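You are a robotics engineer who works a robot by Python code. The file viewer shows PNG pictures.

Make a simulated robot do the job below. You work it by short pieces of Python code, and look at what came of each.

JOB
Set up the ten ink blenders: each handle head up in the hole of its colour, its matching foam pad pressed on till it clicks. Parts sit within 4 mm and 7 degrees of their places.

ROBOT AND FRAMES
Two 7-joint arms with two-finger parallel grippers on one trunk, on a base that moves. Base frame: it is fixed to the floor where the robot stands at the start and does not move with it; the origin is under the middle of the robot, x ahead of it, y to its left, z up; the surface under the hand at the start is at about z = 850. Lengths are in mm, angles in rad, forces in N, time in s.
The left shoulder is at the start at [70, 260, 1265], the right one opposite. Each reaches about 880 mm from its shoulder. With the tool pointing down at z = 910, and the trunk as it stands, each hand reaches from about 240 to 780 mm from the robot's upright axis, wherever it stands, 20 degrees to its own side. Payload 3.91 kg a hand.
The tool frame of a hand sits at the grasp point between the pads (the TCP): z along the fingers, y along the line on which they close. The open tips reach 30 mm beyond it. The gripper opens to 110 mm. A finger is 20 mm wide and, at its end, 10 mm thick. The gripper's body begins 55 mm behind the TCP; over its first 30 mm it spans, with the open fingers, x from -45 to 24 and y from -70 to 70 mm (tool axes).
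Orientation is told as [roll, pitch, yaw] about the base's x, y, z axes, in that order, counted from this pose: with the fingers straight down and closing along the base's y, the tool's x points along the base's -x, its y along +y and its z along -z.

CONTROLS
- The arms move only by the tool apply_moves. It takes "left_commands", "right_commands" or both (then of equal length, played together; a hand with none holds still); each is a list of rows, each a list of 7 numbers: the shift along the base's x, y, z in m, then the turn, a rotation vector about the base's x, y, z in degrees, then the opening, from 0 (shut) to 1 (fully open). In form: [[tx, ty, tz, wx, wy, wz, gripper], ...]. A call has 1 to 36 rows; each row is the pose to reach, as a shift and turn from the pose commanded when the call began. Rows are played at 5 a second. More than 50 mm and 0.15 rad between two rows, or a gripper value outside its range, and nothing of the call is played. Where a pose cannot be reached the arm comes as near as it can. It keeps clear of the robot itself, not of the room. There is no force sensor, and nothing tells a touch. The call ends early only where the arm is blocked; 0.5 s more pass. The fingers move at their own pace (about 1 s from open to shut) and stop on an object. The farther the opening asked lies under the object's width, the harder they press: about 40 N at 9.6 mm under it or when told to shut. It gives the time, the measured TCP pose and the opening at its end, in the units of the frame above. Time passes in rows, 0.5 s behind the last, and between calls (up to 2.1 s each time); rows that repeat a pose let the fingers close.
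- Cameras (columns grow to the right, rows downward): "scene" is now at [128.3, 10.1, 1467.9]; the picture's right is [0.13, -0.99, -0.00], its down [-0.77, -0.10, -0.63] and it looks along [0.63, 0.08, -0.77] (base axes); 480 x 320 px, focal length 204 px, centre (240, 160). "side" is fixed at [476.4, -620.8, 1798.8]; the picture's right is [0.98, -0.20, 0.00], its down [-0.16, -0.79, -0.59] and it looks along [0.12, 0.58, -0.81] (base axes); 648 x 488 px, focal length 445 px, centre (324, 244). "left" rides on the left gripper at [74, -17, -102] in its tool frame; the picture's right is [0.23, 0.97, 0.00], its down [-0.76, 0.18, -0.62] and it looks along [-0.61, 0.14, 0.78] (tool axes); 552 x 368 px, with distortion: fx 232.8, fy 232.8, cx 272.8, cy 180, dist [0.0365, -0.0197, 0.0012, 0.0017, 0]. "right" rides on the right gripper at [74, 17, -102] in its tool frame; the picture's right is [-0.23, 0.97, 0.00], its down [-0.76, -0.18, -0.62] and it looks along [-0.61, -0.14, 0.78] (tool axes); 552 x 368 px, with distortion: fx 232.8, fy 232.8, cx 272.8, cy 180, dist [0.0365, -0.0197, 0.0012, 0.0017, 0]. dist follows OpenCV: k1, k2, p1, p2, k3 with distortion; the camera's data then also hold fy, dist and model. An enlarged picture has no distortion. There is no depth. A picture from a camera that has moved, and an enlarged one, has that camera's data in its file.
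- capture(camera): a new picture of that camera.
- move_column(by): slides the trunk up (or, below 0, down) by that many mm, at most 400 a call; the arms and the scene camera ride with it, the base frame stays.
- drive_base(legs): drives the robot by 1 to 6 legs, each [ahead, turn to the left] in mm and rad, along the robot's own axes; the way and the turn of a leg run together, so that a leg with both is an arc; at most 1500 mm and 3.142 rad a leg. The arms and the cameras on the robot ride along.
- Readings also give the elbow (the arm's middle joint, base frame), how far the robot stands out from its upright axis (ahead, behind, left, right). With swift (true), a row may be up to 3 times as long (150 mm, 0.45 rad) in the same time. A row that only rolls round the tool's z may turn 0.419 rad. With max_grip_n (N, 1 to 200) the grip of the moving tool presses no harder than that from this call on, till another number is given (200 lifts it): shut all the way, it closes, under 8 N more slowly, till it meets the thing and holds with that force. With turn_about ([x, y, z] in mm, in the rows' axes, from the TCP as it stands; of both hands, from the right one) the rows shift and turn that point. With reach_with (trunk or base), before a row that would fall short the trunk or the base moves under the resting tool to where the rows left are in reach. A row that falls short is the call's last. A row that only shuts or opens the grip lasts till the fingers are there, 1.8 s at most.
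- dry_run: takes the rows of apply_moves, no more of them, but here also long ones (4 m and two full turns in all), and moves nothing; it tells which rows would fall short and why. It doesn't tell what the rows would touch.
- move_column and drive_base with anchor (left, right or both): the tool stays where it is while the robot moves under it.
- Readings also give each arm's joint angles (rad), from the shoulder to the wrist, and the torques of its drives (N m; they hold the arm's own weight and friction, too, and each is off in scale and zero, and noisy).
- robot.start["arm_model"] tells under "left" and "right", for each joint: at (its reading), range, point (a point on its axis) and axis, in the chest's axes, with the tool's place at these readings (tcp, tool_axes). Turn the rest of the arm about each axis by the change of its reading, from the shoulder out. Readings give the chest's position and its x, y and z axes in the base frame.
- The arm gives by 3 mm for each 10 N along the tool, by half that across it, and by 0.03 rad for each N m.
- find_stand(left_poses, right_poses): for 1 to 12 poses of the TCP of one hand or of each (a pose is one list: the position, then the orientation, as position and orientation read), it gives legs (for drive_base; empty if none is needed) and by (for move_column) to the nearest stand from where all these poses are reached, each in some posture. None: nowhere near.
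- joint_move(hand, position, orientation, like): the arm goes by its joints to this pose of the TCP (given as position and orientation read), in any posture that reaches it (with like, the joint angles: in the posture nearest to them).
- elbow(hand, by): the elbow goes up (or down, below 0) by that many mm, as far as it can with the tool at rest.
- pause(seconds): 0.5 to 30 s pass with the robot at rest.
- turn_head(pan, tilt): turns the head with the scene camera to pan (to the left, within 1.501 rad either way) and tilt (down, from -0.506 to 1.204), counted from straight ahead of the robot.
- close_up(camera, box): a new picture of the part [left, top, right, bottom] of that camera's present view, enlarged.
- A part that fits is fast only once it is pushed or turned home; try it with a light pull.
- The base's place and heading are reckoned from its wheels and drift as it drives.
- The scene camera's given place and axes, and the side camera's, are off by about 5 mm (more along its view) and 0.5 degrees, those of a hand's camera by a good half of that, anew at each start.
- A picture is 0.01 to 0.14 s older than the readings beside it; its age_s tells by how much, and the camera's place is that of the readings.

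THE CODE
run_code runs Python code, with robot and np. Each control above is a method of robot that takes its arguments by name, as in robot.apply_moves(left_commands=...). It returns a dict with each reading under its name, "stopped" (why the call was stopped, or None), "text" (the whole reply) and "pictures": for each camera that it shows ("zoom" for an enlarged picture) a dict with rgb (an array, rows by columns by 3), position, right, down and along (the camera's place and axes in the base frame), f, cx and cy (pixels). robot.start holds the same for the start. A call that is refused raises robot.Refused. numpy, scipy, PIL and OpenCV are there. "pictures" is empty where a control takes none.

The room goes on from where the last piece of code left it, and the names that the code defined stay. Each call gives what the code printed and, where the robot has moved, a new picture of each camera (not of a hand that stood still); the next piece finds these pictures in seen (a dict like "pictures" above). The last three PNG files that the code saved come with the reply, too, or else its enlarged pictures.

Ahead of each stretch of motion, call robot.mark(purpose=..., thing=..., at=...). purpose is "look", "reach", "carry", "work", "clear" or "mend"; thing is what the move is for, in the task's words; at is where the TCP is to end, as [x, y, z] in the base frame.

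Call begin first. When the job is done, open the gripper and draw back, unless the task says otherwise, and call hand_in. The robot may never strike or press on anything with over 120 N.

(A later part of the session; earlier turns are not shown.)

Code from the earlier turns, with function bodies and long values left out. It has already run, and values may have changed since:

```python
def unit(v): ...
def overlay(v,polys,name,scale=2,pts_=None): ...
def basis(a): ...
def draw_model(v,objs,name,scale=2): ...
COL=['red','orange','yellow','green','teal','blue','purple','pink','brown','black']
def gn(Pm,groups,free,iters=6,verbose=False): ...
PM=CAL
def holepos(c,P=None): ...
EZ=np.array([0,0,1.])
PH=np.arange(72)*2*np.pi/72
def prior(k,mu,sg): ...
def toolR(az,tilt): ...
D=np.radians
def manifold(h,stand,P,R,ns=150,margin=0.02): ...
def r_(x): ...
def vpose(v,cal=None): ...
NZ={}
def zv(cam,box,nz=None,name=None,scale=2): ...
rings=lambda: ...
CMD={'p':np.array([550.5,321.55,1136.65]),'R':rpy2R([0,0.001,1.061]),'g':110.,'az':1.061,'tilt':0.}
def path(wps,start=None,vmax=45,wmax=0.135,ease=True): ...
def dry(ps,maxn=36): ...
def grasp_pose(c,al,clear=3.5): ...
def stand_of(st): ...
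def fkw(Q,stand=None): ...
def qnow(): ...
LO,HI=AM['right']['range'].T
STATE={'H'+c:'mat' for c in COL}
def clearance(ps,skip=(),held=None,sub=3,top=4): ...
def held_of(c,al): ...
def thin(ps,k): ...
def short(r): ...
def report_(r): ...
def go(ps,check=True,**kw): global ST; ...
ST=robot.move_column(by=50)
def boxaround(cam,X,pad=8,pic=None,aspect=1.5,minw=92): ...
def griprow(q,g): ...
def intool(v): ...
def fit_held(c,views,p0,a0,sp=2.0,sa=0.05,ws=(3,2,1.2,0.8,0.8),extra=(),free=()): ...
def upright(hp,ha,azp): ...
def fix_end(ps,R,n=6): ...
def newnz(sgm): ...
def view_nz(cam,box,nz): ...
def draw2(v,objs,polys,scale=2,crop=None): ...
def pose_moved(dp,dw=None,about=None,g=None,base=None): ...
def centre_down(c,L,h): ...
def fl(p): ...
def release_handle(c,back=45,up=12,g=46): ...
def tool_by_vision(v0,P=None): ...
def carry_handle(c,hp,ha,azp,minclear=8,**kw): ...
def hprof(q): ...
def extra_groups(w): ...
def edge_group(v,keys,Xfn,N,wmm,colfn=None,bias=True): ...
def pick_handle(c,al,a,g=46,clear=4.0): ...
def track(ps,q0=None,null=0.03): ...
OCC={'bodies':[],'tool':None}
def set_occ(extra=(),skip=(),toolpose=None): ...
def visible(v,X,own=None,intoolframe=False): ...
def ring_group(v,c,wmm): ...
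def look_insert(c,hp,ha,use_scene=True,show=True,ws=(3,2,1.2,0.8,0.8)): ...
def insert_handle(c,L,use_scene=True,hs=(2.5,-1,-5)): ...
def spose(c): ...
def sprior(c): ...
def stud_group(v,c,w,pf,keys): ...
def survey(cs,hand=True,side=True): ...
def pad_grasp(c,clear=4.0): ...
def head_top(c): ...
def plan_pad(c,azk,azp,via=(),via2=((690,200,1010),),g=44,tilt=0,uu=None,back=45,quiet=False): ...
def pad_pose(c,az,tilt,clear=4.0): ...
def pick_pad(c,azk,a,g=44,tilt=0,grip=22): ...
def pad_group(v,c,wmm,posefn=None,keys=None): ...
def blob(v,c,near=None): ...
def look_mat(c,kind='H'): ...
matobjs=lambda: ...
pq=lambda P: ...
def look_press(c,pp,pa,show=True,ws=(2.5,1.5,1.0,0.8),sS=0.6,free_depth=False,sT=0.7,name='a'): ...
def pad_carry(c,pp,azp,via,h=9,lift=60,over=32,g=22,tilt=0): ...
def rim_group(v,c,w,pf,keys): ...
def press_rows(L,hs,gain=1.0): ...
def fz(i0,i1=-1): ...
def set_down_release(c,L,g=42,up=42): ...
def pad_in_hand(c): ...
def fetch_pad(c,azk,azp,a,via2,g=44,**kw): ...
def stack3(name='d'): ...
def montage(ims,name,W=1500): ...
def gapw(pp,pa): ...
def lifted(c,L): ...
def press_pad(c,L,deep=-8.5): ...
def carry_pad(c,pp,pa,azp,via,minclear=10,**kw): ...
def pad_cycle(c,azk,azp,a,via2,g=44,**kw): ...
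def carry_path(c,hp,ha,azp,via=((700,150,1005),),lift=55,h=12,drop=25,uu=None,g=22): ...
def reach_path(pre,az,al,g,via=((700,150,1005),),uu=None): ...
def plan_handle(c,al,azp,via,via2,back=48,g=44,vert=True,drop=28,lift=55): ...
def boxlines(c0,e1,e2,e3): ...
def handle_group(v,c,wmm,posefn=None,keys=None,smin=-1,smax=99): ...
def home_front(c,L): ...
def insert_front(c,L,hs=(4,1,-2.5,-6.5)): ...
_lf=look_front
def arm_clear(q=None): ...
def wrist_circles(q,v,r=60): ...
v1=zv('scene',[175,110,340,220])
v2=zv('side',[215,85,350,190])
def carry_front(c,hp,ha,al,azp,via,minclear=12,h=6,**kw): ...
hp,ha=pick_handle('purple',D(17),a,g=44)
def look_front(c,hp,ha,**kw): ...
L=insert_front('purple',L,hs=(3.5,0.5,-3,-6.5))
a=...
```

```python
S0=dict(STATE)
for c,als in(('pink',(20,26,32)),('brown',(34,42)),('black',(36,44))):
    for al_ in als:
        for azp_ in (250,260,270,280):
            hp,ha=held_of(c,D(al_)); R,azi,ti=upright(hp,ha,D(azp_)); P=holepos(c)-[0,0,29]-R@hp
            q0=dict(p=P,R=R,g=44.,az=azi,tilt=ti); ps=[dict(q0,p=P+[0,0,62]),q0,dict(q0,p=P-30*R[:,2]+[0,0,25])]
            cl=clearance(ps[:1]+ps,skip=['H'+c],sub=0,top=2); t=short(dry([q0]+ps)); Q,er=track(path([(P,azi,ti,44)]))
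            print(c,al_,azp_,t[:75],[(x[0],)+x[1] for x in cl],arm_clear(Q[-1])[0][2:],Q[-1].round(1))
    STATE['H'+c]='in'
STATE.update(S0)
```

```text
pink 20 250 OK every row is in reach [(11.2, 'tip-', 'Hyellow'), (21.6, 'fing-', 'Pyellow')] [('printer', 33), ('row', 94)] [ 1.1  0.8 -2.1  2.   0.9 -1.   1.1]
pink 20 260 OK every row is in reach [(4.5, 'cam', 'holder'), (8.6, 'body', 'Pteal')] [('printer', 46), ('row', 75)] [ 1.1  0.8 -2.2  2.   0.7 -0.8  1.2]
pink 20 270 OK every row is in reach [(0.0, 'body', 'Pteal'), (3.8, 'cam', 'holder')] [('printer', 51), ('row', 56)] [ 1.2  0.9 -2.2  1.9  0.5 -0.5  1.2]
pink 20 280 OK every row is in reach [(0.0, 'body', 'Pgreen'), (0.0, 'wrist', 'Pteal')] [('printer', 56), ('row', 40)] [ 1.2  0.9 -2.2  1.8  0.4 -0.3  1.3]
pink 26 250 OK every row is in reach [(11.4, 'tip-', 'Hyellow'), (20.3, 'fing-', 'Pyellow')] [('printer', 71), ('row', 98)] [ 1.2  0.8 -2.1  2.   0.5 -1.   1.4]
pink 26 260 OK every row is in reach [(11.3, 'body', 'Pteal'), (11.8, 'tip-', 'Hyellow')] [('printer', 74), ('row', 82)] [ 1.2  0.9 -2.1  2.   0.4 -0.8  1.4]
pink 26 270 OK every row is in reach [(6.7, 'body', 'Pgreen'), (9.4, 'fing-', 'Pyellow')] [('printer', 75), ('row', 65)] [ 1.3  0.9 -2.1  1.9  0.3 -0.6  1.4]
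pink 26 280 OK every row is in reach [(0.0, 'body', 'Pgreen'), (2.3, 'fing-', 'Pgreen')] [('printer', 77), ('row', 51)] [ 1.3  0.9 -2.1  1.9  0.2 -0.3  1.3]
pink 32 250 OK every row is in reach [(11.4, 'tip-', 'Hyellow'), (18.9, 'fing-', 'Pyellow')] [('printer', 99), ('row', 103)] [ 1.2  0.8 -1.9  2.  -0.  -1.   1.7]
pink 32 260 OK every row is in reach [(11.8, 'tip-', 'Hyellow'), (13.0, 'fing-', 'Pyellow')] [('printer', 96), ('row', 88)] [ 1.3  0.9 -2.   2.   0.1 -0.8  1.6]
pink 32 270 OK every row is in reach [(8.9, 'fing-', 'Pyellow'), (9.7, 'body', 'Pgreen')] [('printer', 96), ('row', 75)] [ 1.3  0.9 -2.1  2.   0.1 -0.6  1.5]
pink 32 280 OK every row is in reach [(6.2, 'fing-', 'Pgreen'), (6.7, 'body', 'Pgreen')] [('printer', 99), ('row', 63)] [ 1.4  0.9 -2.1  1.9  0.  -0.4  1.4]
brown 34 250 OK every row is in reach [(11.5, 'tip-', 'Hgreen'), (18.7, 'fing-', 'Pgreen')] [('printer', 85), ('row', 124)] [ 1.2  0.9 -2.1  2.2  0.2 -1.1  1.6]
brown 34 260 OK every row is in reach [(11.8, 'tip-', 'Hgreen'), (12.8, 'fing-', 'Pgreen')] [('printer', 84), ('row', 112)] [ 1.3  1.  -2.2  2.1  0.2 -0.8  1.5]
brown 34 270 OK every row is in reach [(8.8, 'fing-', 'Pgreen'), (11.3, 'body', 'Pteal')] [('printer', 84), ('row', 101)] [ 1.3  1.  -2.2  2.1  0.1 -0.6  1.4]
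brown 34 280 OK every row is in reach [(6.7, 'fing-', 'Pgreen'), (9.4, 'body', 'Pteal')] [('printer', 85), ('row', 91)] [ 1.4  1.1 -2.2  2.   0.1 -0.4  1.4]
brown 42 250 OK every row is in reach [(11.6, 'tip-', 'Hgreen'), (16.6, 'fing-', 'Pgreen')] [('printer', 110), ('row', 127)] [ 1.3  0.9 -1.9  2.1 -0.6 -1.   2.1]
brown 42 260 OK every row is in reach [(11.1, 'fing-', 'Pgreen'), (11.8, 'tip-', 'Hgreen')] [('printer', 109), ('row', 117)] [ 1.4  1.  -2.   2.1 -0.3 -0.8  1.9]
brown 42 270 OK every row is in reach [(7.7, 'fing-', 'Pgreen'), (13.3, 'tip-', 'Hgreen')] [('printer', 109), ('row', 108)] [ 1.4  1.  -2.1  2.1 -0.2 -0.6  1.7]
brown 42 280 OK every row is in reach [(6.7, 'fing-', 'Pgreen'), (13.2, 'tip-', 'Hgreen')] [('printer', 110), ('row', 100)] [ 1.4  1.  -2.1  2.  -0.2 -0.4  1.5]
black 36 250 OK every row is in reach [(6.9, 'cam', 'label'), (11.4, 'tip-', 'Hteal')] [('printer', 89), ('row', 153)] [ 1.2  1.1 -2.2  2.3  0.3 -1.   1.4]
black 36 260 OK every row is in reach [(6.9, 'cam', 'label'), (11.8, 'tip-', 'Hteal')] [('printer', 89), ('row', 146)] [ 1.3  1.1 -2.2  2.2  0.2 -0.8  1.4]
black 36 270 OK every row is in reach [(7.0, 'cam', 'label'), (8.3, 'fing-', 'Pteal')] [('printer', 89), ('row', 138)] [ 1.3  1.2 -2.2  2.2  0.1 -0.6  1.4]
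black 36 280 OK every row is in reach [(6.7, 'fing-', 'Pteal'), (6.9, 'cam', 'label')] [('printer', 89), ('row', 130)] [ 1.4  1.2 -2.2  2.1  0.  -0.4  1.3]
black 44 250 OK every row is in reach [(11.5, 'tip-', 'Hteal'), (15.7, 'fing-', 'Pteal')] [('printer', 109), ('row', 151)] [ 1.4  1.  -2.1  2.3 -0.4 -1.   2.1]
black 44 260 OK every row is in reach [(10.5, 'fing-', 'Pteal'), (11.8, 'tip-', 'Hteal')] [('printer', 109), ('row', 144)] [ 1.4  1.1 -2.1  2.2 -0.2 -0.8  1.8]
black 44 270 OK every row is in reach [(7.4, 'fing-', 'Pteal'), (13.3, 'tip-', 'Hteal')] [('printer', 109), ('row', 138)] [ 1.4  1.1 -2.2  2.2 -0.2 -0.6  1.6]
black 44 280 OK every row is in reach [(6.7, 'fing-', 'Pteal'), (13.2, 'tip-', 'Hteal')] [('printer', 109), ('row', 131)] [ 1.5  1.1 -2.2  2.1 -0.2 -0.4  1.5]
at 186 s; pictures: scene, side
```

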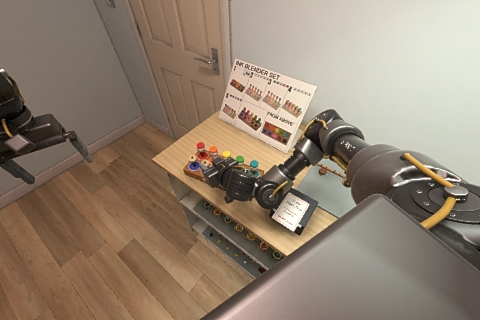

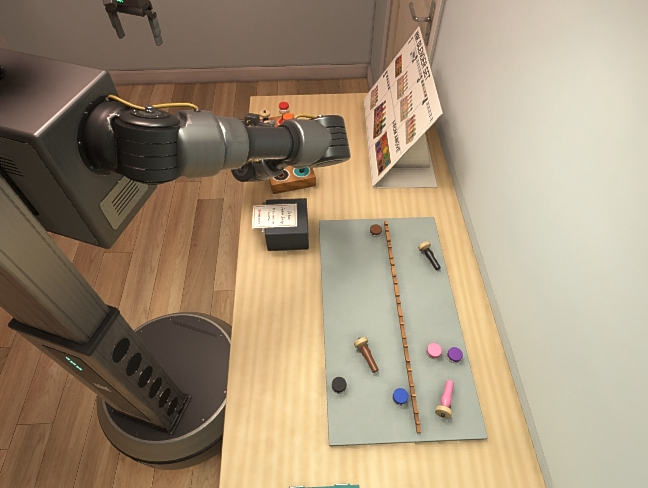

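```python
def build(c,al,azp,via,via2,back=45,g=44,lift=50,vert=True):
    pg,az,zc=grasp_pose(c,al,4); R=toolR(az,al); pre=pg+(back*EZ if vert else -back*R[:,2]); a=reach_path(pre,az,al,g,via); b=path([(pg,az,al,g,18)],a[-1])
    hp,ha=held_of(c,al); keep=dict(CMD); CMD.update(b[-1]); cp=carry_path(c,hp,ha,azp,via2,h=6,drop=28,lift=lift); CMD.update(keep)
    return a,b,cp,[dict(cp[-1],p=cp[-1]['p']-[0,0,35])],(hp,ha,hprof(PM['HQ']))
for al_ in (20,26):
    pg,az,zc=grasp_pose('pink',D(al_),4)
    for dz in (0,45):
        Q,Ps=manifold('right',stand_of(ST),pg+[0,0,dz],toolR(az,D(al_)),ns=300); o=np.argsort(Q[:,4]); print(al_,dz); print(np.c_[Q[o],Ps[o,3,2]+1320][::max(1,len(Q)//7)].round(2))
rs=np.random.default_rng(1); good=[]
for i in range(14):
    al_=[20,24,28][i%3]
    via=((rs.uniform(545,575),rs.uniform(420,450),1035,rs.uniform(0.05,0.15),rs.uniform(0.25,0.45)),(rs.uniform(650,720),rs.uniform(200,260),1020,rs.uniform(0.2,0.45),rs.uniform(0.6,0.8)),(rs.uniform(680,760),rs.uniform(-200,-100),rs.uniform(960,990),rs.uniform(0.6,0.9),rs.uniform(0.75,0.95)))
    pg,az,zc=grasp_pose('pink',D(al_),4); a=reach_path(pg+[0,0,45],az,D(al_),44,via); b=path([(pg,az,D(al_),44,18)],a[-1])
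    t=short(dry(a+b[-1:])); print(al_,len(a),np.round(via,2).tolist(),t[:110])
```

```text
20 0
[[   2.55    2.19   -0.7     0.24   -0.91   -1.36    2.07 1165.18]
 [  -1.01    1.14   -0.69    0.33    0.89    0.91   -1.11 1204.95]
 [   2.84    2.04   -0.72    0.29    0.9    -1.41    0.38 1180.29]
 [  -0.97    1.12   -0.71    0.28    0.91    0.93   -1.08 1196.82]
 [  -0.96    1.12   -0.71    0.27    0.91    0.94   -1.08 1195.28]
 [  -0.95    1.11   -0.72    0.26    0.91    0.95   -1.08 1193.76]
 [  -0.95    1.11   -0.72    0.25    0.91    0.95   -1.07 1192.19]]
20 45
[[   2.32    2.11   -0.65    0.09   -1.15   -1.24    2.32 1215.88]
 [   1.79    2.03   -2.37    0.58   -0.98    0.76   -2.73 1265.89]
 [   1.5     2.04   -2.54    0.87   -0.32    0.85   -2.16 1306.05]
 [   1.49    2.04   -2.55    0.87   -0.3     0.85   -2.14 1306.87]
 [   1.49    2.04   -2.55    0.87   -0.3     0.85   -2.14 1306.87]
 [  -1.13    1.17   -0.76    0.29    1.16    0.82   -0.84 1228.26]
 [  -1.13    1.17   -0.76    0.29    1.16    0.82   -0.84 1227.22]
 [  -1.11    1.16   -0.76    0.27    1.16    0.83   -0.83 1224.19]]
26 0
[[   2.47    2.17   -0.52    0.11   -0.76   -1.34    1.86 1180.11]
 [  -0.99    1.07   -0.44    0.3     0.75    1.06   -1.3  1189.89]
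 [  -0.97    1.06   -0.45    0.28    0.76    1.07   -1.29 1186.36]
 [  -0.96    1.06   -0.46    0.27    0.76    1.08   -1.29 1184.91]
 [  -0.84    1.02   -0.49    0.12    0.76    1.18   -1.28 1160.44]
 [  -0.95    1.05   -0.46    0.25    0.76    1.09   -1.28 1181.5 ]
 [  -0.94    1.05   -0.47    0.23    0.77    1.1    -1.28 1179.31]
 [  -0.92    1.05   -0.47    0.22    0.77    1.11   -1.28 1176.62]]
26 45
[[   1.92    2.01   -2.52    0.4    -1.      0.94   -2.83 1246.77]
 [   1.84    2.04   -2.46    0.51   -0.92    0.91   -2.75 1255.41]
 [   1.62    2.09   -2.53    0.78   -0.4     0.93   -2.27 1286.49]
 [   1.61    2.08   -2.55    0.79   -0.36    0.93   -2.24 1288.  ]
 [   1.61    2.08   -2.55    0.79   -0.36    0.93   -2.24 1288.  ]
 [  -1.12    1.1    -0.47    0.29    1.04    1.     -1.02 1214.96]
 [  -1.11    1.09   -0.47    0.28    1.04    1.01   -1.01 1212.98]]
20 30 [[560.35, 448.51, 1035.0, 0.06, 0.44], [671.83, 225.4, 1020.0, 0.41, 0.68], [723.97, -197.24, 982.61, 0.76, 0.82]]  row 31 (row 31: joint 3 at its end; short by 15.0 mm and 0.0 rad; another posture of the arm reaches the last
24 32 [[568.65, 429.1, 1035.0, 0.1, 0.28], [678.22, 212.21, 1020.0, 0.27, 0.75], [702.43, -151.48, 989.42, 0.89, 0.89]]  row 33 (row 33: joint 3 at its end; short by 21.0 mm and 0.0 rad; another posture of the arm reaches the last
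28 31 [[561.24, 428.31, 1035.0, 0.07, 0.44], [686.12, 206.95, 1020.0, 0.36, 0.76], [729.04, -108.27, 961.19, 0.76, 0.84]]  row 32 (row 32: joint 3 at its end; short by 25.0 mm and 0.0 rad; another posture of the arm reaches the last
20 29 [[546.87, 439.24, 1035.0, 0.14, 0.37], [668.21, 250.39, 1020.0, 0.33, 0.7], [740.24, -185.21, 984.59, 0.8, 0.91]]  row 30 (row 30: joint 3 at its end; short by 13.0 mm and 0.0 rad; another posture of the arm reaches the last
24 30 [[550.75, 444.07, 1035.0, 0.07, 0.27], [709.87, 251.68, 1020.0, 0.42, 0.69], [701.92, -199.29, 979.37, 0.82, 0.92]]  row 31 (row 31: joint 3 at its end; short by 19.0 mm and 0.0 rad; another posture of the arm reaches the last
28 31 [[553.46, 426.46, 1035.0, 0.11, 0.41], [717.46, 209.03, 1020.0, 0.32, 0.78], [713.82, -141.05, 960.73, 0.8, 0.93]]  row 32 (row 32: joint 3 at its end; short by 23.0 mm and 0.0 rad; another posture of the arm reaches the last
20 29 [[569.8, 446.57, 1035.0, 0.12, 0.3], [703.8, 212.7, 1020.0, 0.41, 0.61], [746.04, -183.55, 971.25, 0.7, 0.89]]  row 30 (row 30: joint 3 at its end; short by 14.0 mm and 0.0 rad; another posture of the arm reaches the last
24 31 [[550.36, 431.89, 1035.0, 0.05, 0.3], [679.48, 206.36, 1020.0, 0.36, 0.68], [738.02, -134.61, 972.94, 0.86, 0.88]]  row 32 (row 32: joint 3 at its end; short by 18.0 mm and 0.0 rad; another posture of the arm reaches the last
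28 29 [[569.31, 430.25, 1035.0, 0.1, 0.29], [719.73, 214.59, 1020.0, 0.26, 0.61], [700.62, -123.69, 980.94, 0.64, 0.83]]  row 30 (row 30: joint 3 at its end; short by 23.0 mm and 0.0 rad; another posture of the arm reaches the last
20 29 [[557.63, 439.95, 1035.0, 0.1, 0.37], [708.78, 243.59, 1020.0, 0.29, 0.69], [709.42, -189.03, 966.1, 0.69, 0.81]]  row 30 (row 30: joint 3 at its end; short by 14.0 mm and 0.0 rad; another posture of the arm reaches the last
24 29 [[554.39, 437.3, 1035.0, 0.15, 0.4], [705.38, 245.56, 1020.0, 0.35, 0.78], [735.17, -149.96, 962.31, 0.75, 0.79]]  row 30 (row 30: joint 3 at its end; short by 20.0 mm and 0.0 rad; another posture of the arm reaches the last
28 31 [[548.98, 435.18, 1035.0, 0.13, 0.31], [703.81, 231.54, 1020.0, 0.24, 0.79], [712.13, -170.48, 985.41, 0.64, 0.9]]  row 18, 19, 20, 21, 22, 23, 24, 25, 26, 27, 28, 29, 30, 31, 32 (row 18: joint 3, 5 at its end; short by 37.0 
20 31 [[550.63, 431.77, 1035.0, 0.07, 0.42], [677.31, 258.48, 1020.0, 0.36, 0.74], [721.72, -169.1, 971.87, 0.88, 0.79]]  row 32 (row 32: joint 3 at its end; short by 12.0 mm and 0.0 rad; another posture of the arm reaches the last
24 31 [[574.65, 442.75, 1035.0, 0.09, 0.38], [676.67, 222.89, 1020.0, 0.33, 0.6], [719.49, -102.84, 968.56, 0.82, 0.84]]  row 32 (row 32: joint 3 at its end; short by 18.0 mm and 0.0 rad; another posture of the arm reaches the last
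at 186 s; pictures: scene, side
```

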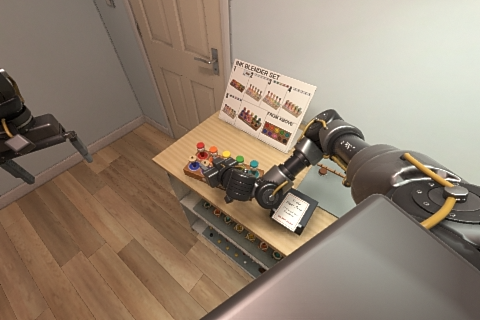

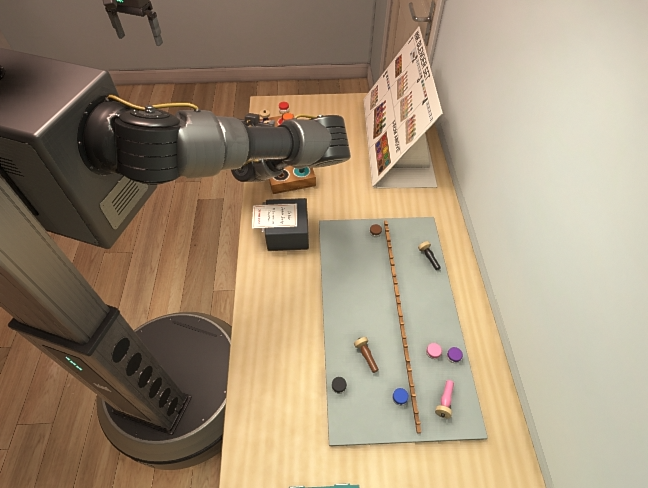

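```python
al=D(26); pg,az,zc=grasp_pose('pink',al,4); hp,ha=held_of('pink',al); HELD=(hp,ha,hprof(PM['HQ']))
via=((565,440,1035,0.08,0.35),(690,230,1020,0.33,0.7),(725,-150,975,0.78,0.87))
a=reach_path(pg+[0,0,48],az,al,44,via); b=path([(pg+[0,0,36],az,al,44,18)],a[-1]); print(len(a),short(dry(a+b)),clearance(a,top=3))
Q,er=track(a); print(min(min(x[1] for x in arm_clear(q)[0]) for q in Q[::2]))
for v2 in (((730,-150,985,0.22,0.13),(690,200,1030,0.65,0.3),(590,380,1055,0.9,0.6)),((730,-150,985,0.22,0.13),(690,230,1035,0.65,0.3),(570,400,1052,0.9,0.7)),((730,-150,985,0.22,0.13),(680,200,1035,0.65,0.3),(560,380,1052,0.85,0.7))):
    keep=dict(CMD); CMD.update(b[-1]); cp=carry_path('pink',hp,ha,D(253),v2,h=6,drop=30,lift=18); CMD.update(keep); d=[dict(cp[-1],p=cp[-1]['p']-[0,0,35])]
    segs=[thin(a,3),b[-1:],thin(cp,2),d]; print(len(cp),np.cumsum([len(s_) for s_ in segs]),short(dry(sum(segs,[]))),clearance(cp[:-2],skip=['Hpink'],held=HELD,sub=0,top=3))
    Q,er=track(a+b+cp+d); print('   ',er.max().round(1),Q[-1].round(2),arm_clear(Q[-1])[0],min(min(x[1] for x in arm_clear(q)[0]) for q in Q[len(a)::2]))
```

```text
29 OK every row is in reach [(23.6, ('tip+', 'Hpink'), 28), (25.4, ('tip-', 'Hpink'), 28), (26.1, ('tip+', 'Hpurple'), 0)]
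80
30 [10 11 26 27] OK every row is in reach [(14.1, ('held', 'Pgreen'), 23), (22.6, ('held', 'Pteal'), 20), (29.5, ('held', 'Pyellow'), 25)]
    0.0 [ 0.95  0.87 -1.76  2.01  0.34 -0.95  1.27] [('board', 270), ('wall', 306), ('printer', 68), ('row', 93)] 105
29 [10 11 26 27] OK every row is in reach [(14.8, ('held', 'Pgreen'), 21), (21.2, ('held', 'Pteal'), 19), (27.7, ('held', 'Pyellow'), 23)]
    0.0 [ 0.96  0.87 -1.78  2.01  0.34 -0.95  1.27] [('board', 270), ('wall', 306), ('printer', 68), ('row', 93)] 68
29 [10 11 26 27] OK every row is in reach [(15.8, ('held', 'Pteal'), 19), (17.9, ('held', 'Pgreen'), 20), (34.9, ('held', 'Pyellow'), 24)]
    1.2 [ 0.96  0.87 -1.78  2.01  0.34 -0.95  1.27] [('board', 270), ('wall', 306), ('printer', 68), ('row', 93)] 68
at 186 s; pictures: scene, side
```

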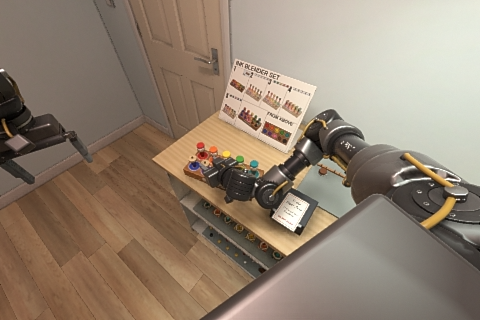

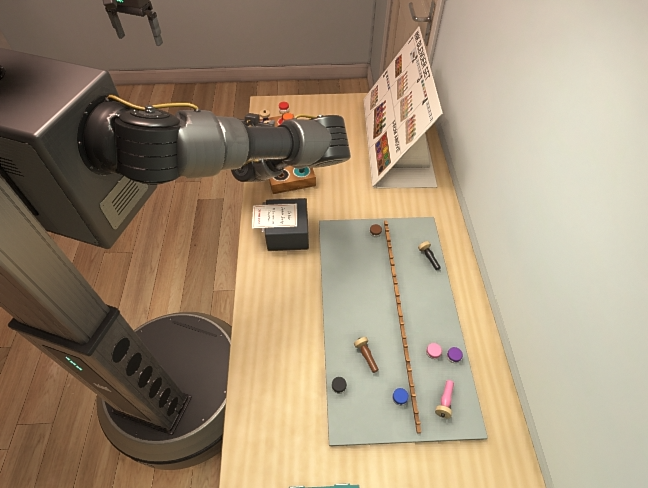

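```python
robot.mark(purpose='reach',thing='pink handle',at=fl(pg)); go(a); print(arm_clear())
v,e=look_mat('pink')
def holder_check(update=False):
    k2=newnz([0.8,0.8,0.8,2,2,2]); X=np.array([holepos(k)+[0,0,z] for k in COL for z in(0,65)])
    vs=[zv('side',boxaround('side',X,pad=8)),view_nz('scene',boxaround('scene',X,pad=8),k2)]
    B0=PM['B'].copy(); pb=prior('B',B0,[3,3,0.02,0.02])
    for w in (2.5,1.5,1.0,0.8):
        set_occ(); G=[g for g in(ring_group(vs[0],k,w) for k in COL) if g]; sd=gn(PM,G+[pb],['B'],3)
    Bn=PM['B'].copy(); print('holder by side camera',(Bn-B0).round(4),sd['B'],len(G))
    PM['B'][:]=B0
    for w in (2.5,1.5,1.0,0.8):
        set_occ(); G=[g for g in(ring_group(vs[1],k,w) for k in COL) if g]; sd=gn(PM,G+[pb,NZ[k2]],['B',k2],3)
    print('holder by scene camera',(PM['B']-B0).round(4),sd['B']); PM['B'][:]=Bn if update else B0; OCC.update(bodies=[],tool=None)
    montage([draw2(x,[],rings()) for x in vs],'a'); return Bn-B0
holder_check();
```

```text
t 192.6 stopped None | p [ 766.3 -412.6  942.3] err [ 0.   1.  -0.1] [6. 3. 6.] grip 44.7 | q [ 1.65  2.09 -2.44  0.74 -0.6   0.92 -2.44] elbow [ 521. -333. 1283.] chest 1316.8
([('board', 640), ('wall', 162), ('printer', 467), ('row', 657)], array([ 699., -447., 1176.]), array([ 720., -486., 1113.]))
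look pink edges 178 median 0.25 tool by vision - cmd [-0.33  1.11  0.64] nz [-0.5 -2.2 -1.1  2.  -0.9 -1. ]
holder by side camera [0.005 0.051 0.    0.   ] [0.029 0.063 0.02  0.   ] 10
holder by scene camera [-0.8    0.072  0.     0.   ] [1.232 1.189 0.02  0.002]
at 193 s; pictures: scene, right, side, a.png
```

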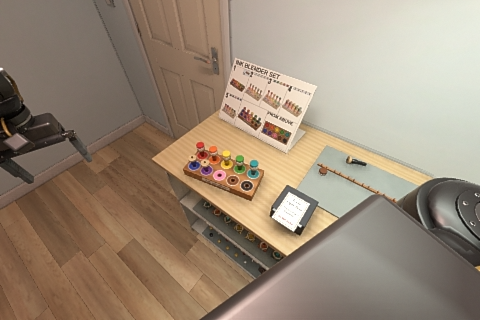

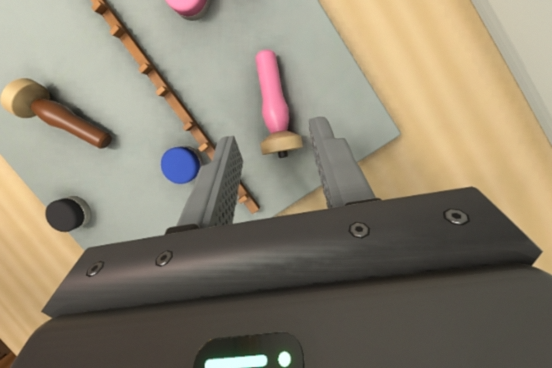

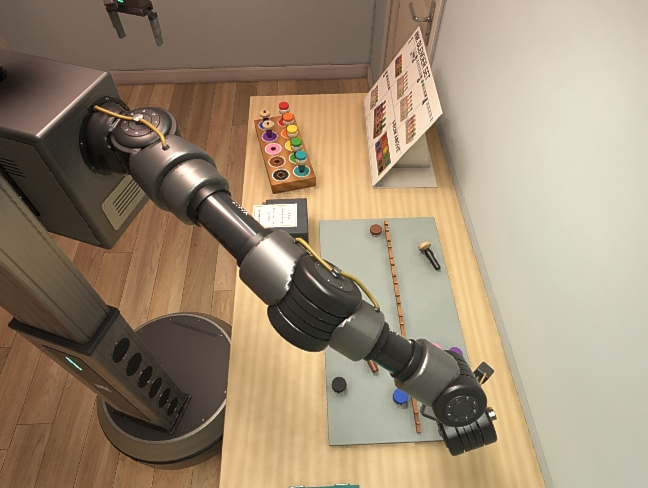

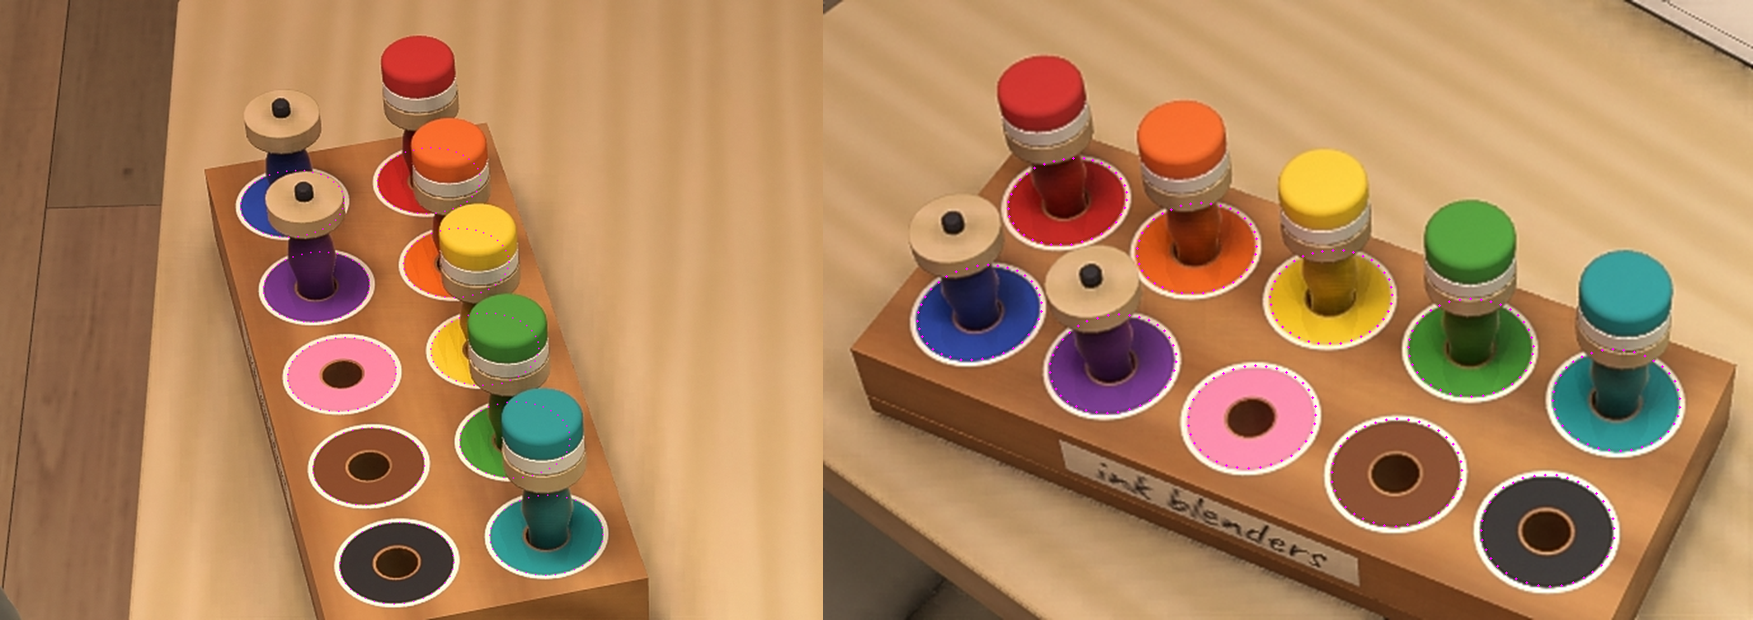

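```python
def column(by):
    global ST
    ST=robot.move_column(by=by); CMD['p']=CMD['p']+[0,0,by]; return report_(ST)
column(-35)
v,e=look_mat('pink')
b=path([(pg-0.7*e,az,al,44,10)]); go(b+[b[-1]]+griprow(b[-1],22)); assert 29<ST['right_grip_width']<33
STATE['Hpink']='held'; hp0,ha0=held_of('pink',al); vt=intool(zv('right',[170,0,420,200]))
hp,ha,sd,q=fit_held('pink',[vt],hp0,ha0); print('held',hp.round(2),ha,'plan',hp0.round(1),ha0,q,'head',(hp+70.7*ha).round(1))
draw_model(vt,[(hp,ha,hprof(PM['HQ']))],'b'); assert q[1]<0.25
robot.mark(purpose='carry',thing='pink handle',at=fl(holepos('pink')+[-5,-15,52])); column(35)
```

```text
t 193.7 stopped None | p [ 765.5 -413.5  907.1] err [-0.8  0.1 -0.3] [5. 1. 3.] grip 44.7 | q [ 1.67  2.09 -2.46  0.72 -0.61  0.92 -2.45] elbow [ 522. -332. 1244.] chest 1286.0
look pink edges 182 median 0.19 tool by vision - cmd [-0.48  0.46  0.3 ] nz [-0.8 -1.4 -1.1  0.6 -1.3 -1. ]
t 195.3 stopped None | p [ 766.1 -415.9  894.9] err [-0.5 -2.   0.7] [-2. -2. -0.] grip 30.5 | q [ 1.74  2.08 -2.53  0.68 -0.58  0.92 -2.44] elbow [ 526. -323. 1232.] chest 1285.9
held [59.27 -0.25 59.64] [-0.84   0.002 -0.542] plan [59.3 -0.  59.6] [-0.838  0.    -0.545] (188, 0.192) head [-0.1 -0.1 21.3]
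t 196.5 stopped None | p [ 767.7 -415.5  928.8] err [ 1.1 -1.6 -0.4] [-1. -0. -1.] grip 30.5 | q [ 1.73  2.08 -2.5   0.68 -0.62  0.92 -2.48] elbow [ 525. -328. 1269.] chest 1317.7
at 196 s; pictures: scene, right, side, b.png
```

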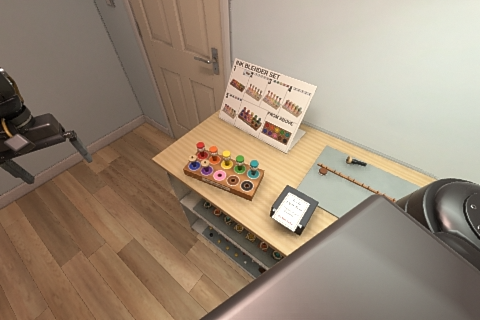

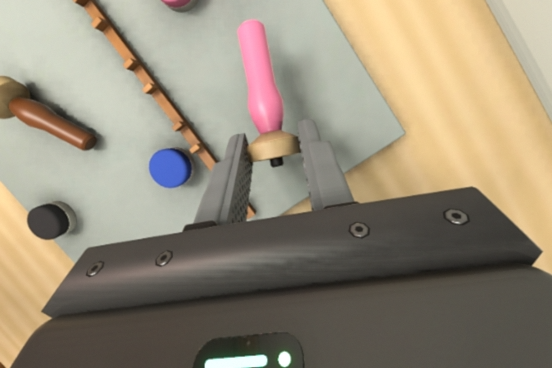

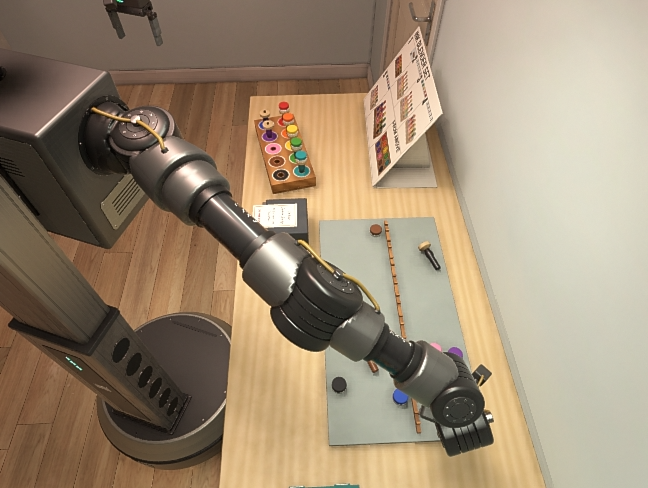

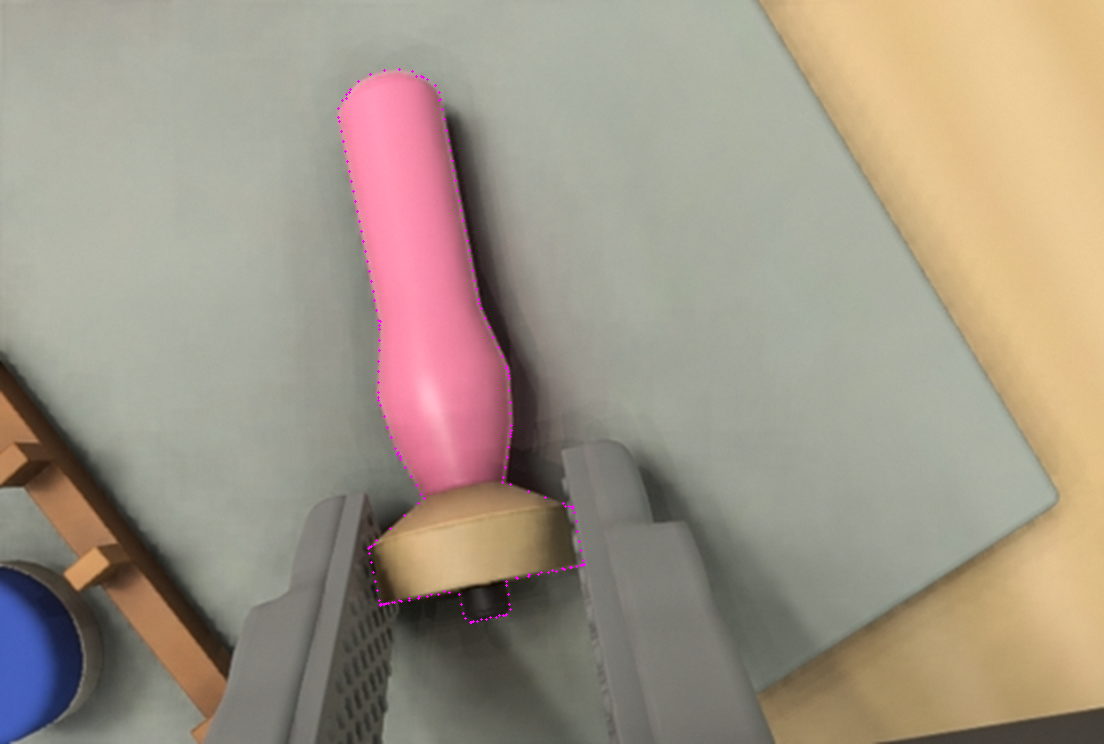

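```python
L=carry_front('pink',hp,ha,D(26),D(253),((730,-150,990,0.22,0.13),(690,200,1042,0.65,0.3),(585,385,1066,0.9,0.62)),lift=20,drop=32,minclear=18)
```

```text
carry 30 [(24.1, ('held', 'Pgreen'), 21), (31.2, ('held', 'Pyellow'), 23), (32.6, ('held', 'Pteal'), 18)]
Traceback (most recent call last):
  File "code88", line 2, in <module>
    L=carry_front('pink',hp,ha,D(26),D(253),((730,-150,990,0.22,0.13),(690,200,1042,0.65,0.3),(585,385,1066,0.9,0.62)),lift=20,drop=32,minclear=18)
  File "code81", line 5, in carry_front
    robot.mark(purpose='carry',thing=c+' handle',at=fl(cp[-1]['p']-[0,0,34])); go(cp)
                                                                               ~~^^^^
  File "code29", line 13, in go
    if 'fall short' in d_['text']: raise RuntimeError(d_['text'])
                                   ^^^^^^^^^^^^^^^^^^^^^^^^^^^^^^
RuntimeError: right hand would fall short: row 13, 28, 29, 30 (row 13: joint 5 at its end (1 is at the shoulder); short by 34.0 mm and 0.122 rad; another posture of the arm reaches the last pose; with reach_with the robot looks for a place from which the rows are in reach)
at 196 s; pictures: scene, side
```

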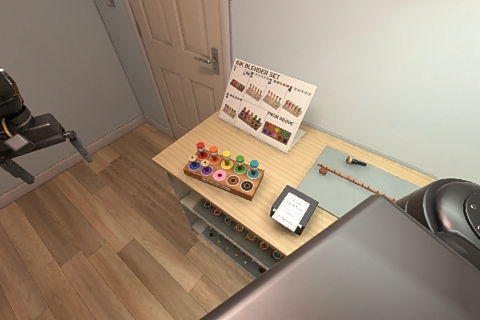

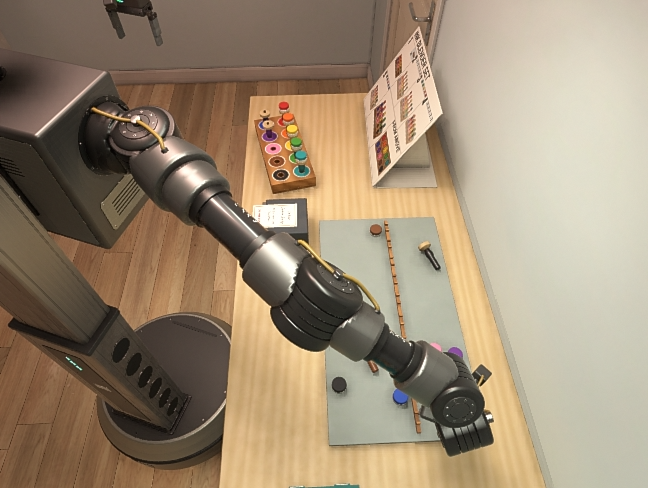

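```python
def search(gen,held=None,skip=(),n=25,minclear=20,tail=2,head=1,seed=0,extra=None):
    rs=np.random.default_rng(seed); out=[]
    for i in range(n):
        par,ps=gen(rs)
        if len(ps)>35: continue
        full=ps+(extra(ps) if extra else [])
        if 'fall short' in dry(full)['text']: continue
        cl=clearance(ps[head:len(ps)-tail],skip=skip,held=held,sub=0,top=1)[0]
        if cl[0]<minclear: continue
        Q,er=track(full); mg=np.minimum(Q-LO,HI-Q)[2:].min(); out.append((er.max()>1,-round(min(mg,0.12),2),len(ps),np.abs(np.diff(Q,axis=0)).max().round(2),cl,par,ps))
    out.sort(key=lambda x:x[:4]); print(len(out),'of',n,'pass')
    for o in out[:3]: print(o[:5],np.round(o[5],2).tolist())
    return out
hpl,hal=held_of('pink',al); ha_=unit([0.6*hal[0]+0.4*ha[0],ha[1],0.6*hal[2]+0.4*ha[2]]); hp_=hp+70.7*ha-70.7*ha_; HELD=(hp_,ha_,hprof(PM['HQ']))
def gen(rs):
    u=rs.uniform; par=((u(740,790),u(-180,-120),u(955,975),u(0.15,0.35),u(0.1,0.25)),(u(700,760),u(100,180),u(995,1015),u(0.55,0.75),u(0.3,0.45)),(u(590,630),u(360,400),u(1058,1072),u(0.85,0.95),u(0.55,0.7)))
    return par,carry_path('pink',hp_,ha_,D(253),par,h=6,drop=32,lift=16)
out=search(gen,HELD,extra=lambda ps:[dict(ps[-1],p=ps[-1]['p']-[0,0,35])])
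```

```text
13 of 25 pass
(np.False_, np.float64(-0.12), 29, np.float64(0.39), (21.6, ('held', 'Pgreen'), 21)) [[783.04, -165.17, 957.82, 0.28, 0.21], [710.02, 131.64, 1013.21, 0.66, 0.39], [597.77, 381.04, 1065.33, 0.86, 0.7]]
(np.False_, -0.12, 29, np.float64(0.5), (21.9, ('held', 'Pgreen'), 21)) [[757.22, -154.18, 974.32, 0.26, 0.14], [714.5, 171.05, 999.52, 0.57, 0.34], [613.44, 382.16, 1069.34, 0.91, 0.59]]
(np.False_, -0.12, 30, np.float64(0.45), (24.5, ('held', 'Pgreen'), 23)) [[777.22, -128.89, 957.78, 0.29, 0.22], [758.91, 167.5, 1003.48, 0.75, 0.45], [610.15, 390.14, 1070.79, 0.9, 0.68]]
at 196 s; pictures: scene, side
```

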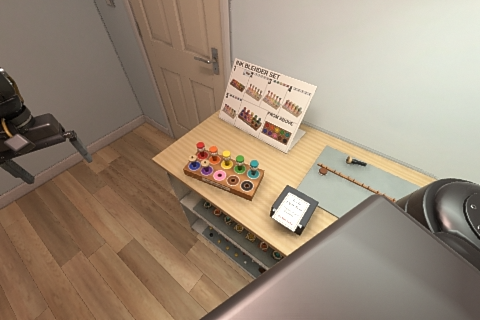

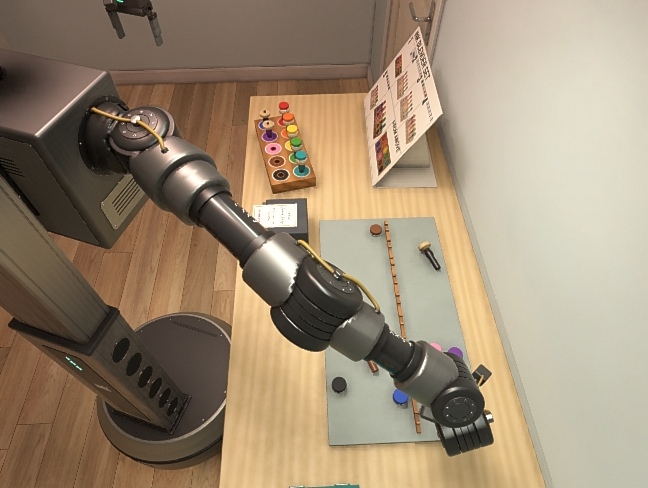

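```python
def run_carry_front(c,cp,hp_,ha_):
    robot.mark(purpose='carry',thing=c+' handle',at=fl(cp[-1]['p']-[0,0,34])); go(cp)
    Q,er=track([pose_moved(np.array([0,0,-z])) for z in(12,24,36)]); print('arm now',arm_clear()[0],'when home',arm_clear(Q[-1])[0])
    return look_front(c,hp_,ha_)
L=run_carry_front('pink',out[0][6],hp_,ha_)
```

```text
t 202.8 stopped None | p [518.  410.5 977.8] err [ 1.2 -0.9 -0.5] [ 2. -2.  1.] grip 30.5 | q [ 0.98  0.91 -1.68  2.1   0.19 -1.    1.34] elbow [ 660.   29. 1175.] chest 1319.7
arm now [('board', 274), ('wall', 297), ('printer', 103), ('row', 116)] when home [('board', 270), ('wall', 307), ('printer', 65), ('row', 93)]
tip-hole [ 0.54 -0.05  7.35] lean deg [-0.11 -0.63] | in hand [59.01 -0.23 60.1 ] [-0.835  0.003 -0.55 ] sd [0.16 0.11 0.3 ] | tool-cmd [ 0.64 -0.74  1.32] nz [ 0.5  1.3  0.1  2.  -3.   3.8] [0.1  0.14 0.08] [(20, 0.03), (41, 0.06), (34, 0.04), (33, 0.08), (42, 0.09), (47, 0.05), (41, 0.1), (61, 0.03), (41, 0.07), (23, 0.04), (68, 0.12), (85, 0.09), (44, 0.05), (168, 0.13)]
at 203 s; pictures: scene, right, side, a.png
```

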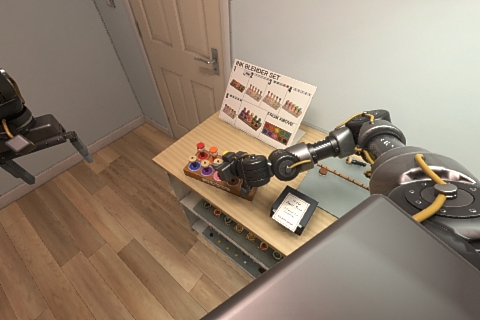

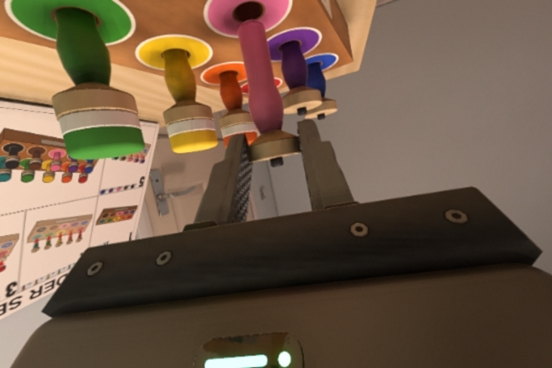

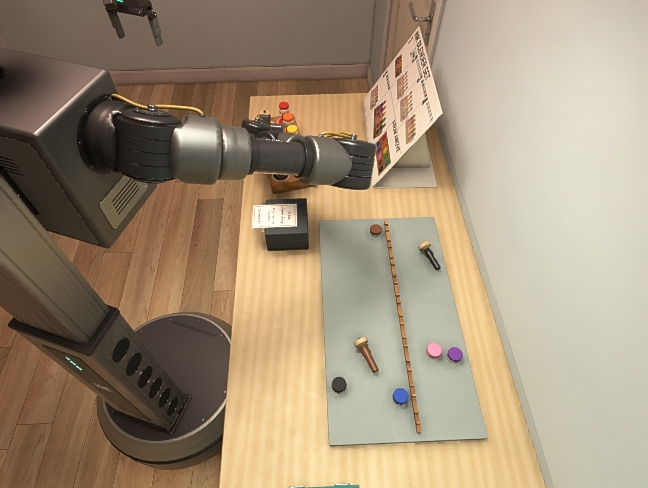

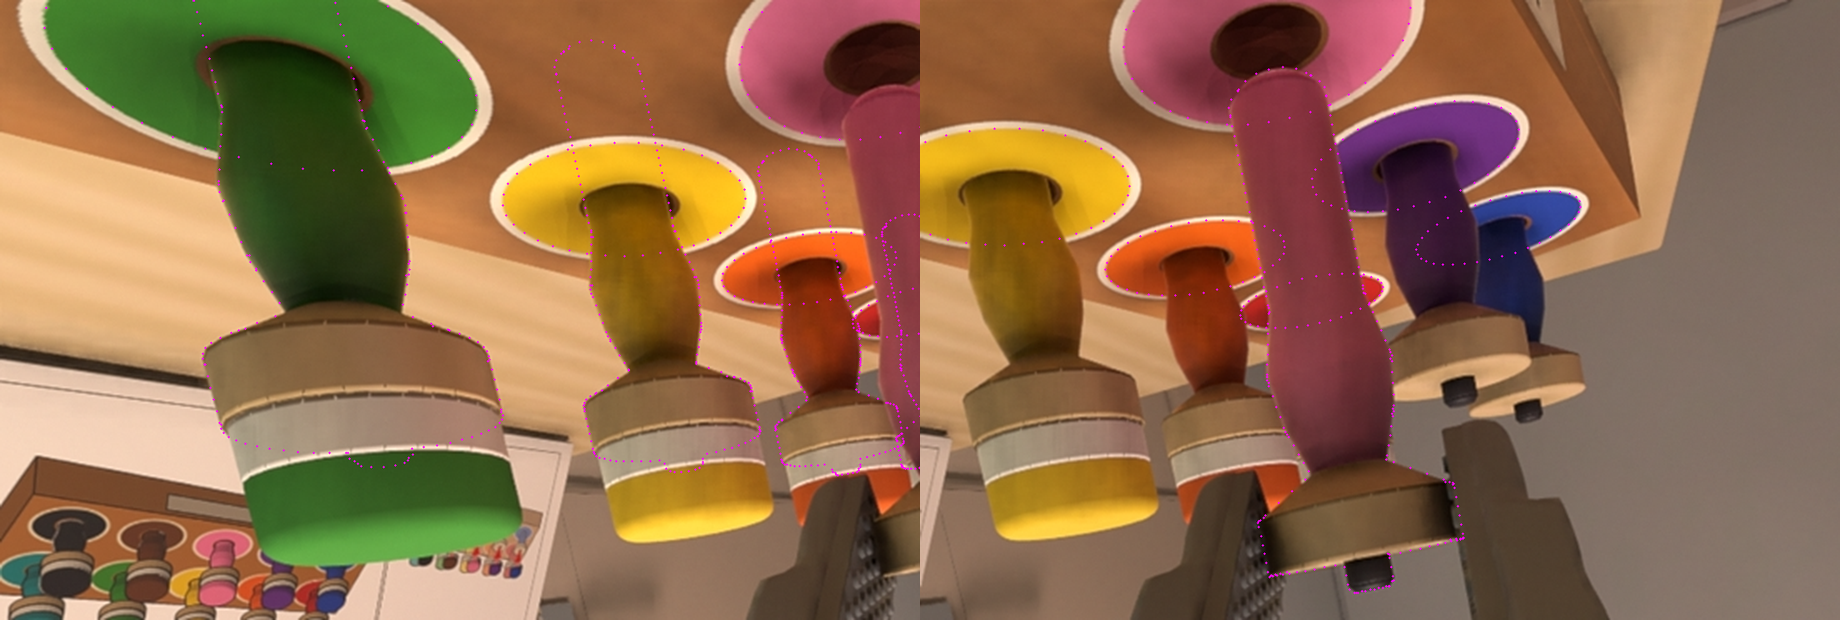

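```python
L=insert_front('pink',L,hs=(4,0.5,-3,-6.5))
r=release_handle('pink',back=30,up=24,g=44); print(arm_clear()[0])
def gen_reach(c,als,v1,v2,v3=None,back=42):
    def gen(rs):
        u=rs.uniform; al_=als[rs.integers(len(als))]; pg,az,zc=grasp_pose(c,D(al_),4)
        par=[tuple(u(*x) for x in vv) for vv in(v1,v2,v3) if vv]
        ps=reach_path(pg+[0,0,back],az,D(al_),44,par); return par+[(al_,0,0,0,0)],ps
    return gen
out=search(gen_reach('brown',(32,36,40),((550,580),(360,390),(1025,1035),(0.1,0.5),(0.15,0.3)),((660,720),(150,220),(1000,1015),(0.5,1.0),(0.45,0.7)),((660,720),(-100,-50),(945,965),(0.8,1),(0.75,0.95))),tail=0,head=0,n=24,minclear=18,extra=lambda ps:[dict(ps[-1],p=ps[-1]['p']-[0,0,42])])
print([o[5][-1][0] for o in out])
```

```text
t 204.3 stopped None | p [517.1 411.3 965.2] err [ 0.6 -1.6  0.5] [-1. -0.  2.] grip 30.5 | q [ 0.96  0.9  -1.69  2.07  0.2  -0.99  1.34] elbow [ 653.   30. 1170.] chest 1319.7
tip-hole [-0.18  0.68 -8.51] lean deg [-0.16  0.03] | in hand [59.01 -0.14 60.2 ] [-0.833  0.002 -0.553] sd [0.22 0.14 0.36] | tool-cmd [ 0.21 -0.33 -0.58] nz [-0.8 -1.4  0.  -0.2  2.7  0.1] [0.08 0.09 0.05] [(41, 0.09), (38, 0.08), (34, 0.17), (40, 0.1), (62, 0.08), (19, 0.06), (41, 0.2), (61, 0.06), (60, 0.12), (34, 0.09), (29, 0.05), (74, 0.14), (80, 0.08), (48, 0.03), (133, 0.13)]
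[(20.5, ('body', 'Pteal'), 3), (21.6, ('tip-', 'Hyellow'), 2)]
t 205.4 stopped None | p [518.3 413.  944.7] err [1.4 0.3 1.3] [ 2. -0.  4.] grip 30.5 | q [ 0.92  0.88 -1.7   2.02  0.29 -0.94  1.27] elbow [ 647.   30. 1157.] chest 1319.8
force 2.0
tip-hole [  0.77   0.76 -27.68] lean deg [-0.04  0.15] | in hand [58.97 -0.17 60.24] [-0.835  0.002 -0.55 ] sd [0.22 0.2  0.35] | tool-cmd [ 0.75 -0.27  1.5 ] nz [ 0.   0.1  0.   1.5  1.  -0.6] [0.05 0.06 0.04] [(9, 0.05), (34, 0.08), (13, 0.16), (38, 0.08), (62, 0.07), (38, 0.04), (38, 0.42), (60, 0.09), (61, 0.05), (31, 0.09), (59, 0.06), (38, 0.1), (65, 0.11), (43, 0.07), (112, 0.14)]
release [(25.7, ('tip-', 'Hpink'), 0), (25.9, ('tip+', 'Hpink'), 0)]
t 206.7 stopped None | p [510.6 387.6 982.8] err [ 0.9 -1.2 -1.2] [-3. -2.  6.] grip 44.7 | q [ 0.95  0.95 -1.7   2.18  0.28 -1.04  1.25] elbow [ 659.   13. 1174.] chest 1318.9
[('board', 283), ('wall', 292), ('printer', 102), ('row', 134)]
9 of 24 pass
(np.False_, np.float64(-0.08), 20, np.float64(0.55), (20.8, ('tip+', 'Hbrown'), 18)) [[555.26, 380.24, 1028.63, 0.23, 0.29], [671.96, 185.85, 1000.36, 0.58, 0.67], [707.35, -72.16, 949.45, 0.91, 0.75], [32.0, 0.0, 0.0, 0.0, 0.0]]
(np.False_, np.float64(-0.07), 21, np.float64(0.43), (20.8, ('tip+', 'Hbrown'), 19)) [[579.44, 388.72, 1026.49, 0.49, 0.28], [709.34, 183.6, 1003.49, 0.9, 0.68], [675.97, -73.05, 953.86, 0.99, 0.76], [32.0, 0.0, 0.0, 0.0, 0.0]]
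(np.False_, np.float64(-0.05), 19, np.float64(0.41), (20.3, ('tip+', 'Hbrown'), 16)) [[568.7, 362.52, 1033.33, 0.41, 0.19], [712.59, 154.1, 1005.04, 0.58, 0.56], [707.78, -88.47, 946.04, 0.88, 0.79], [36.0, 0.0, 0.0, 0.0, 0.0]]
[32, 32, 36, 32, 32, 36, 32, 40, 40]
at 207 s; pictures: scene, right, side, a.png
```

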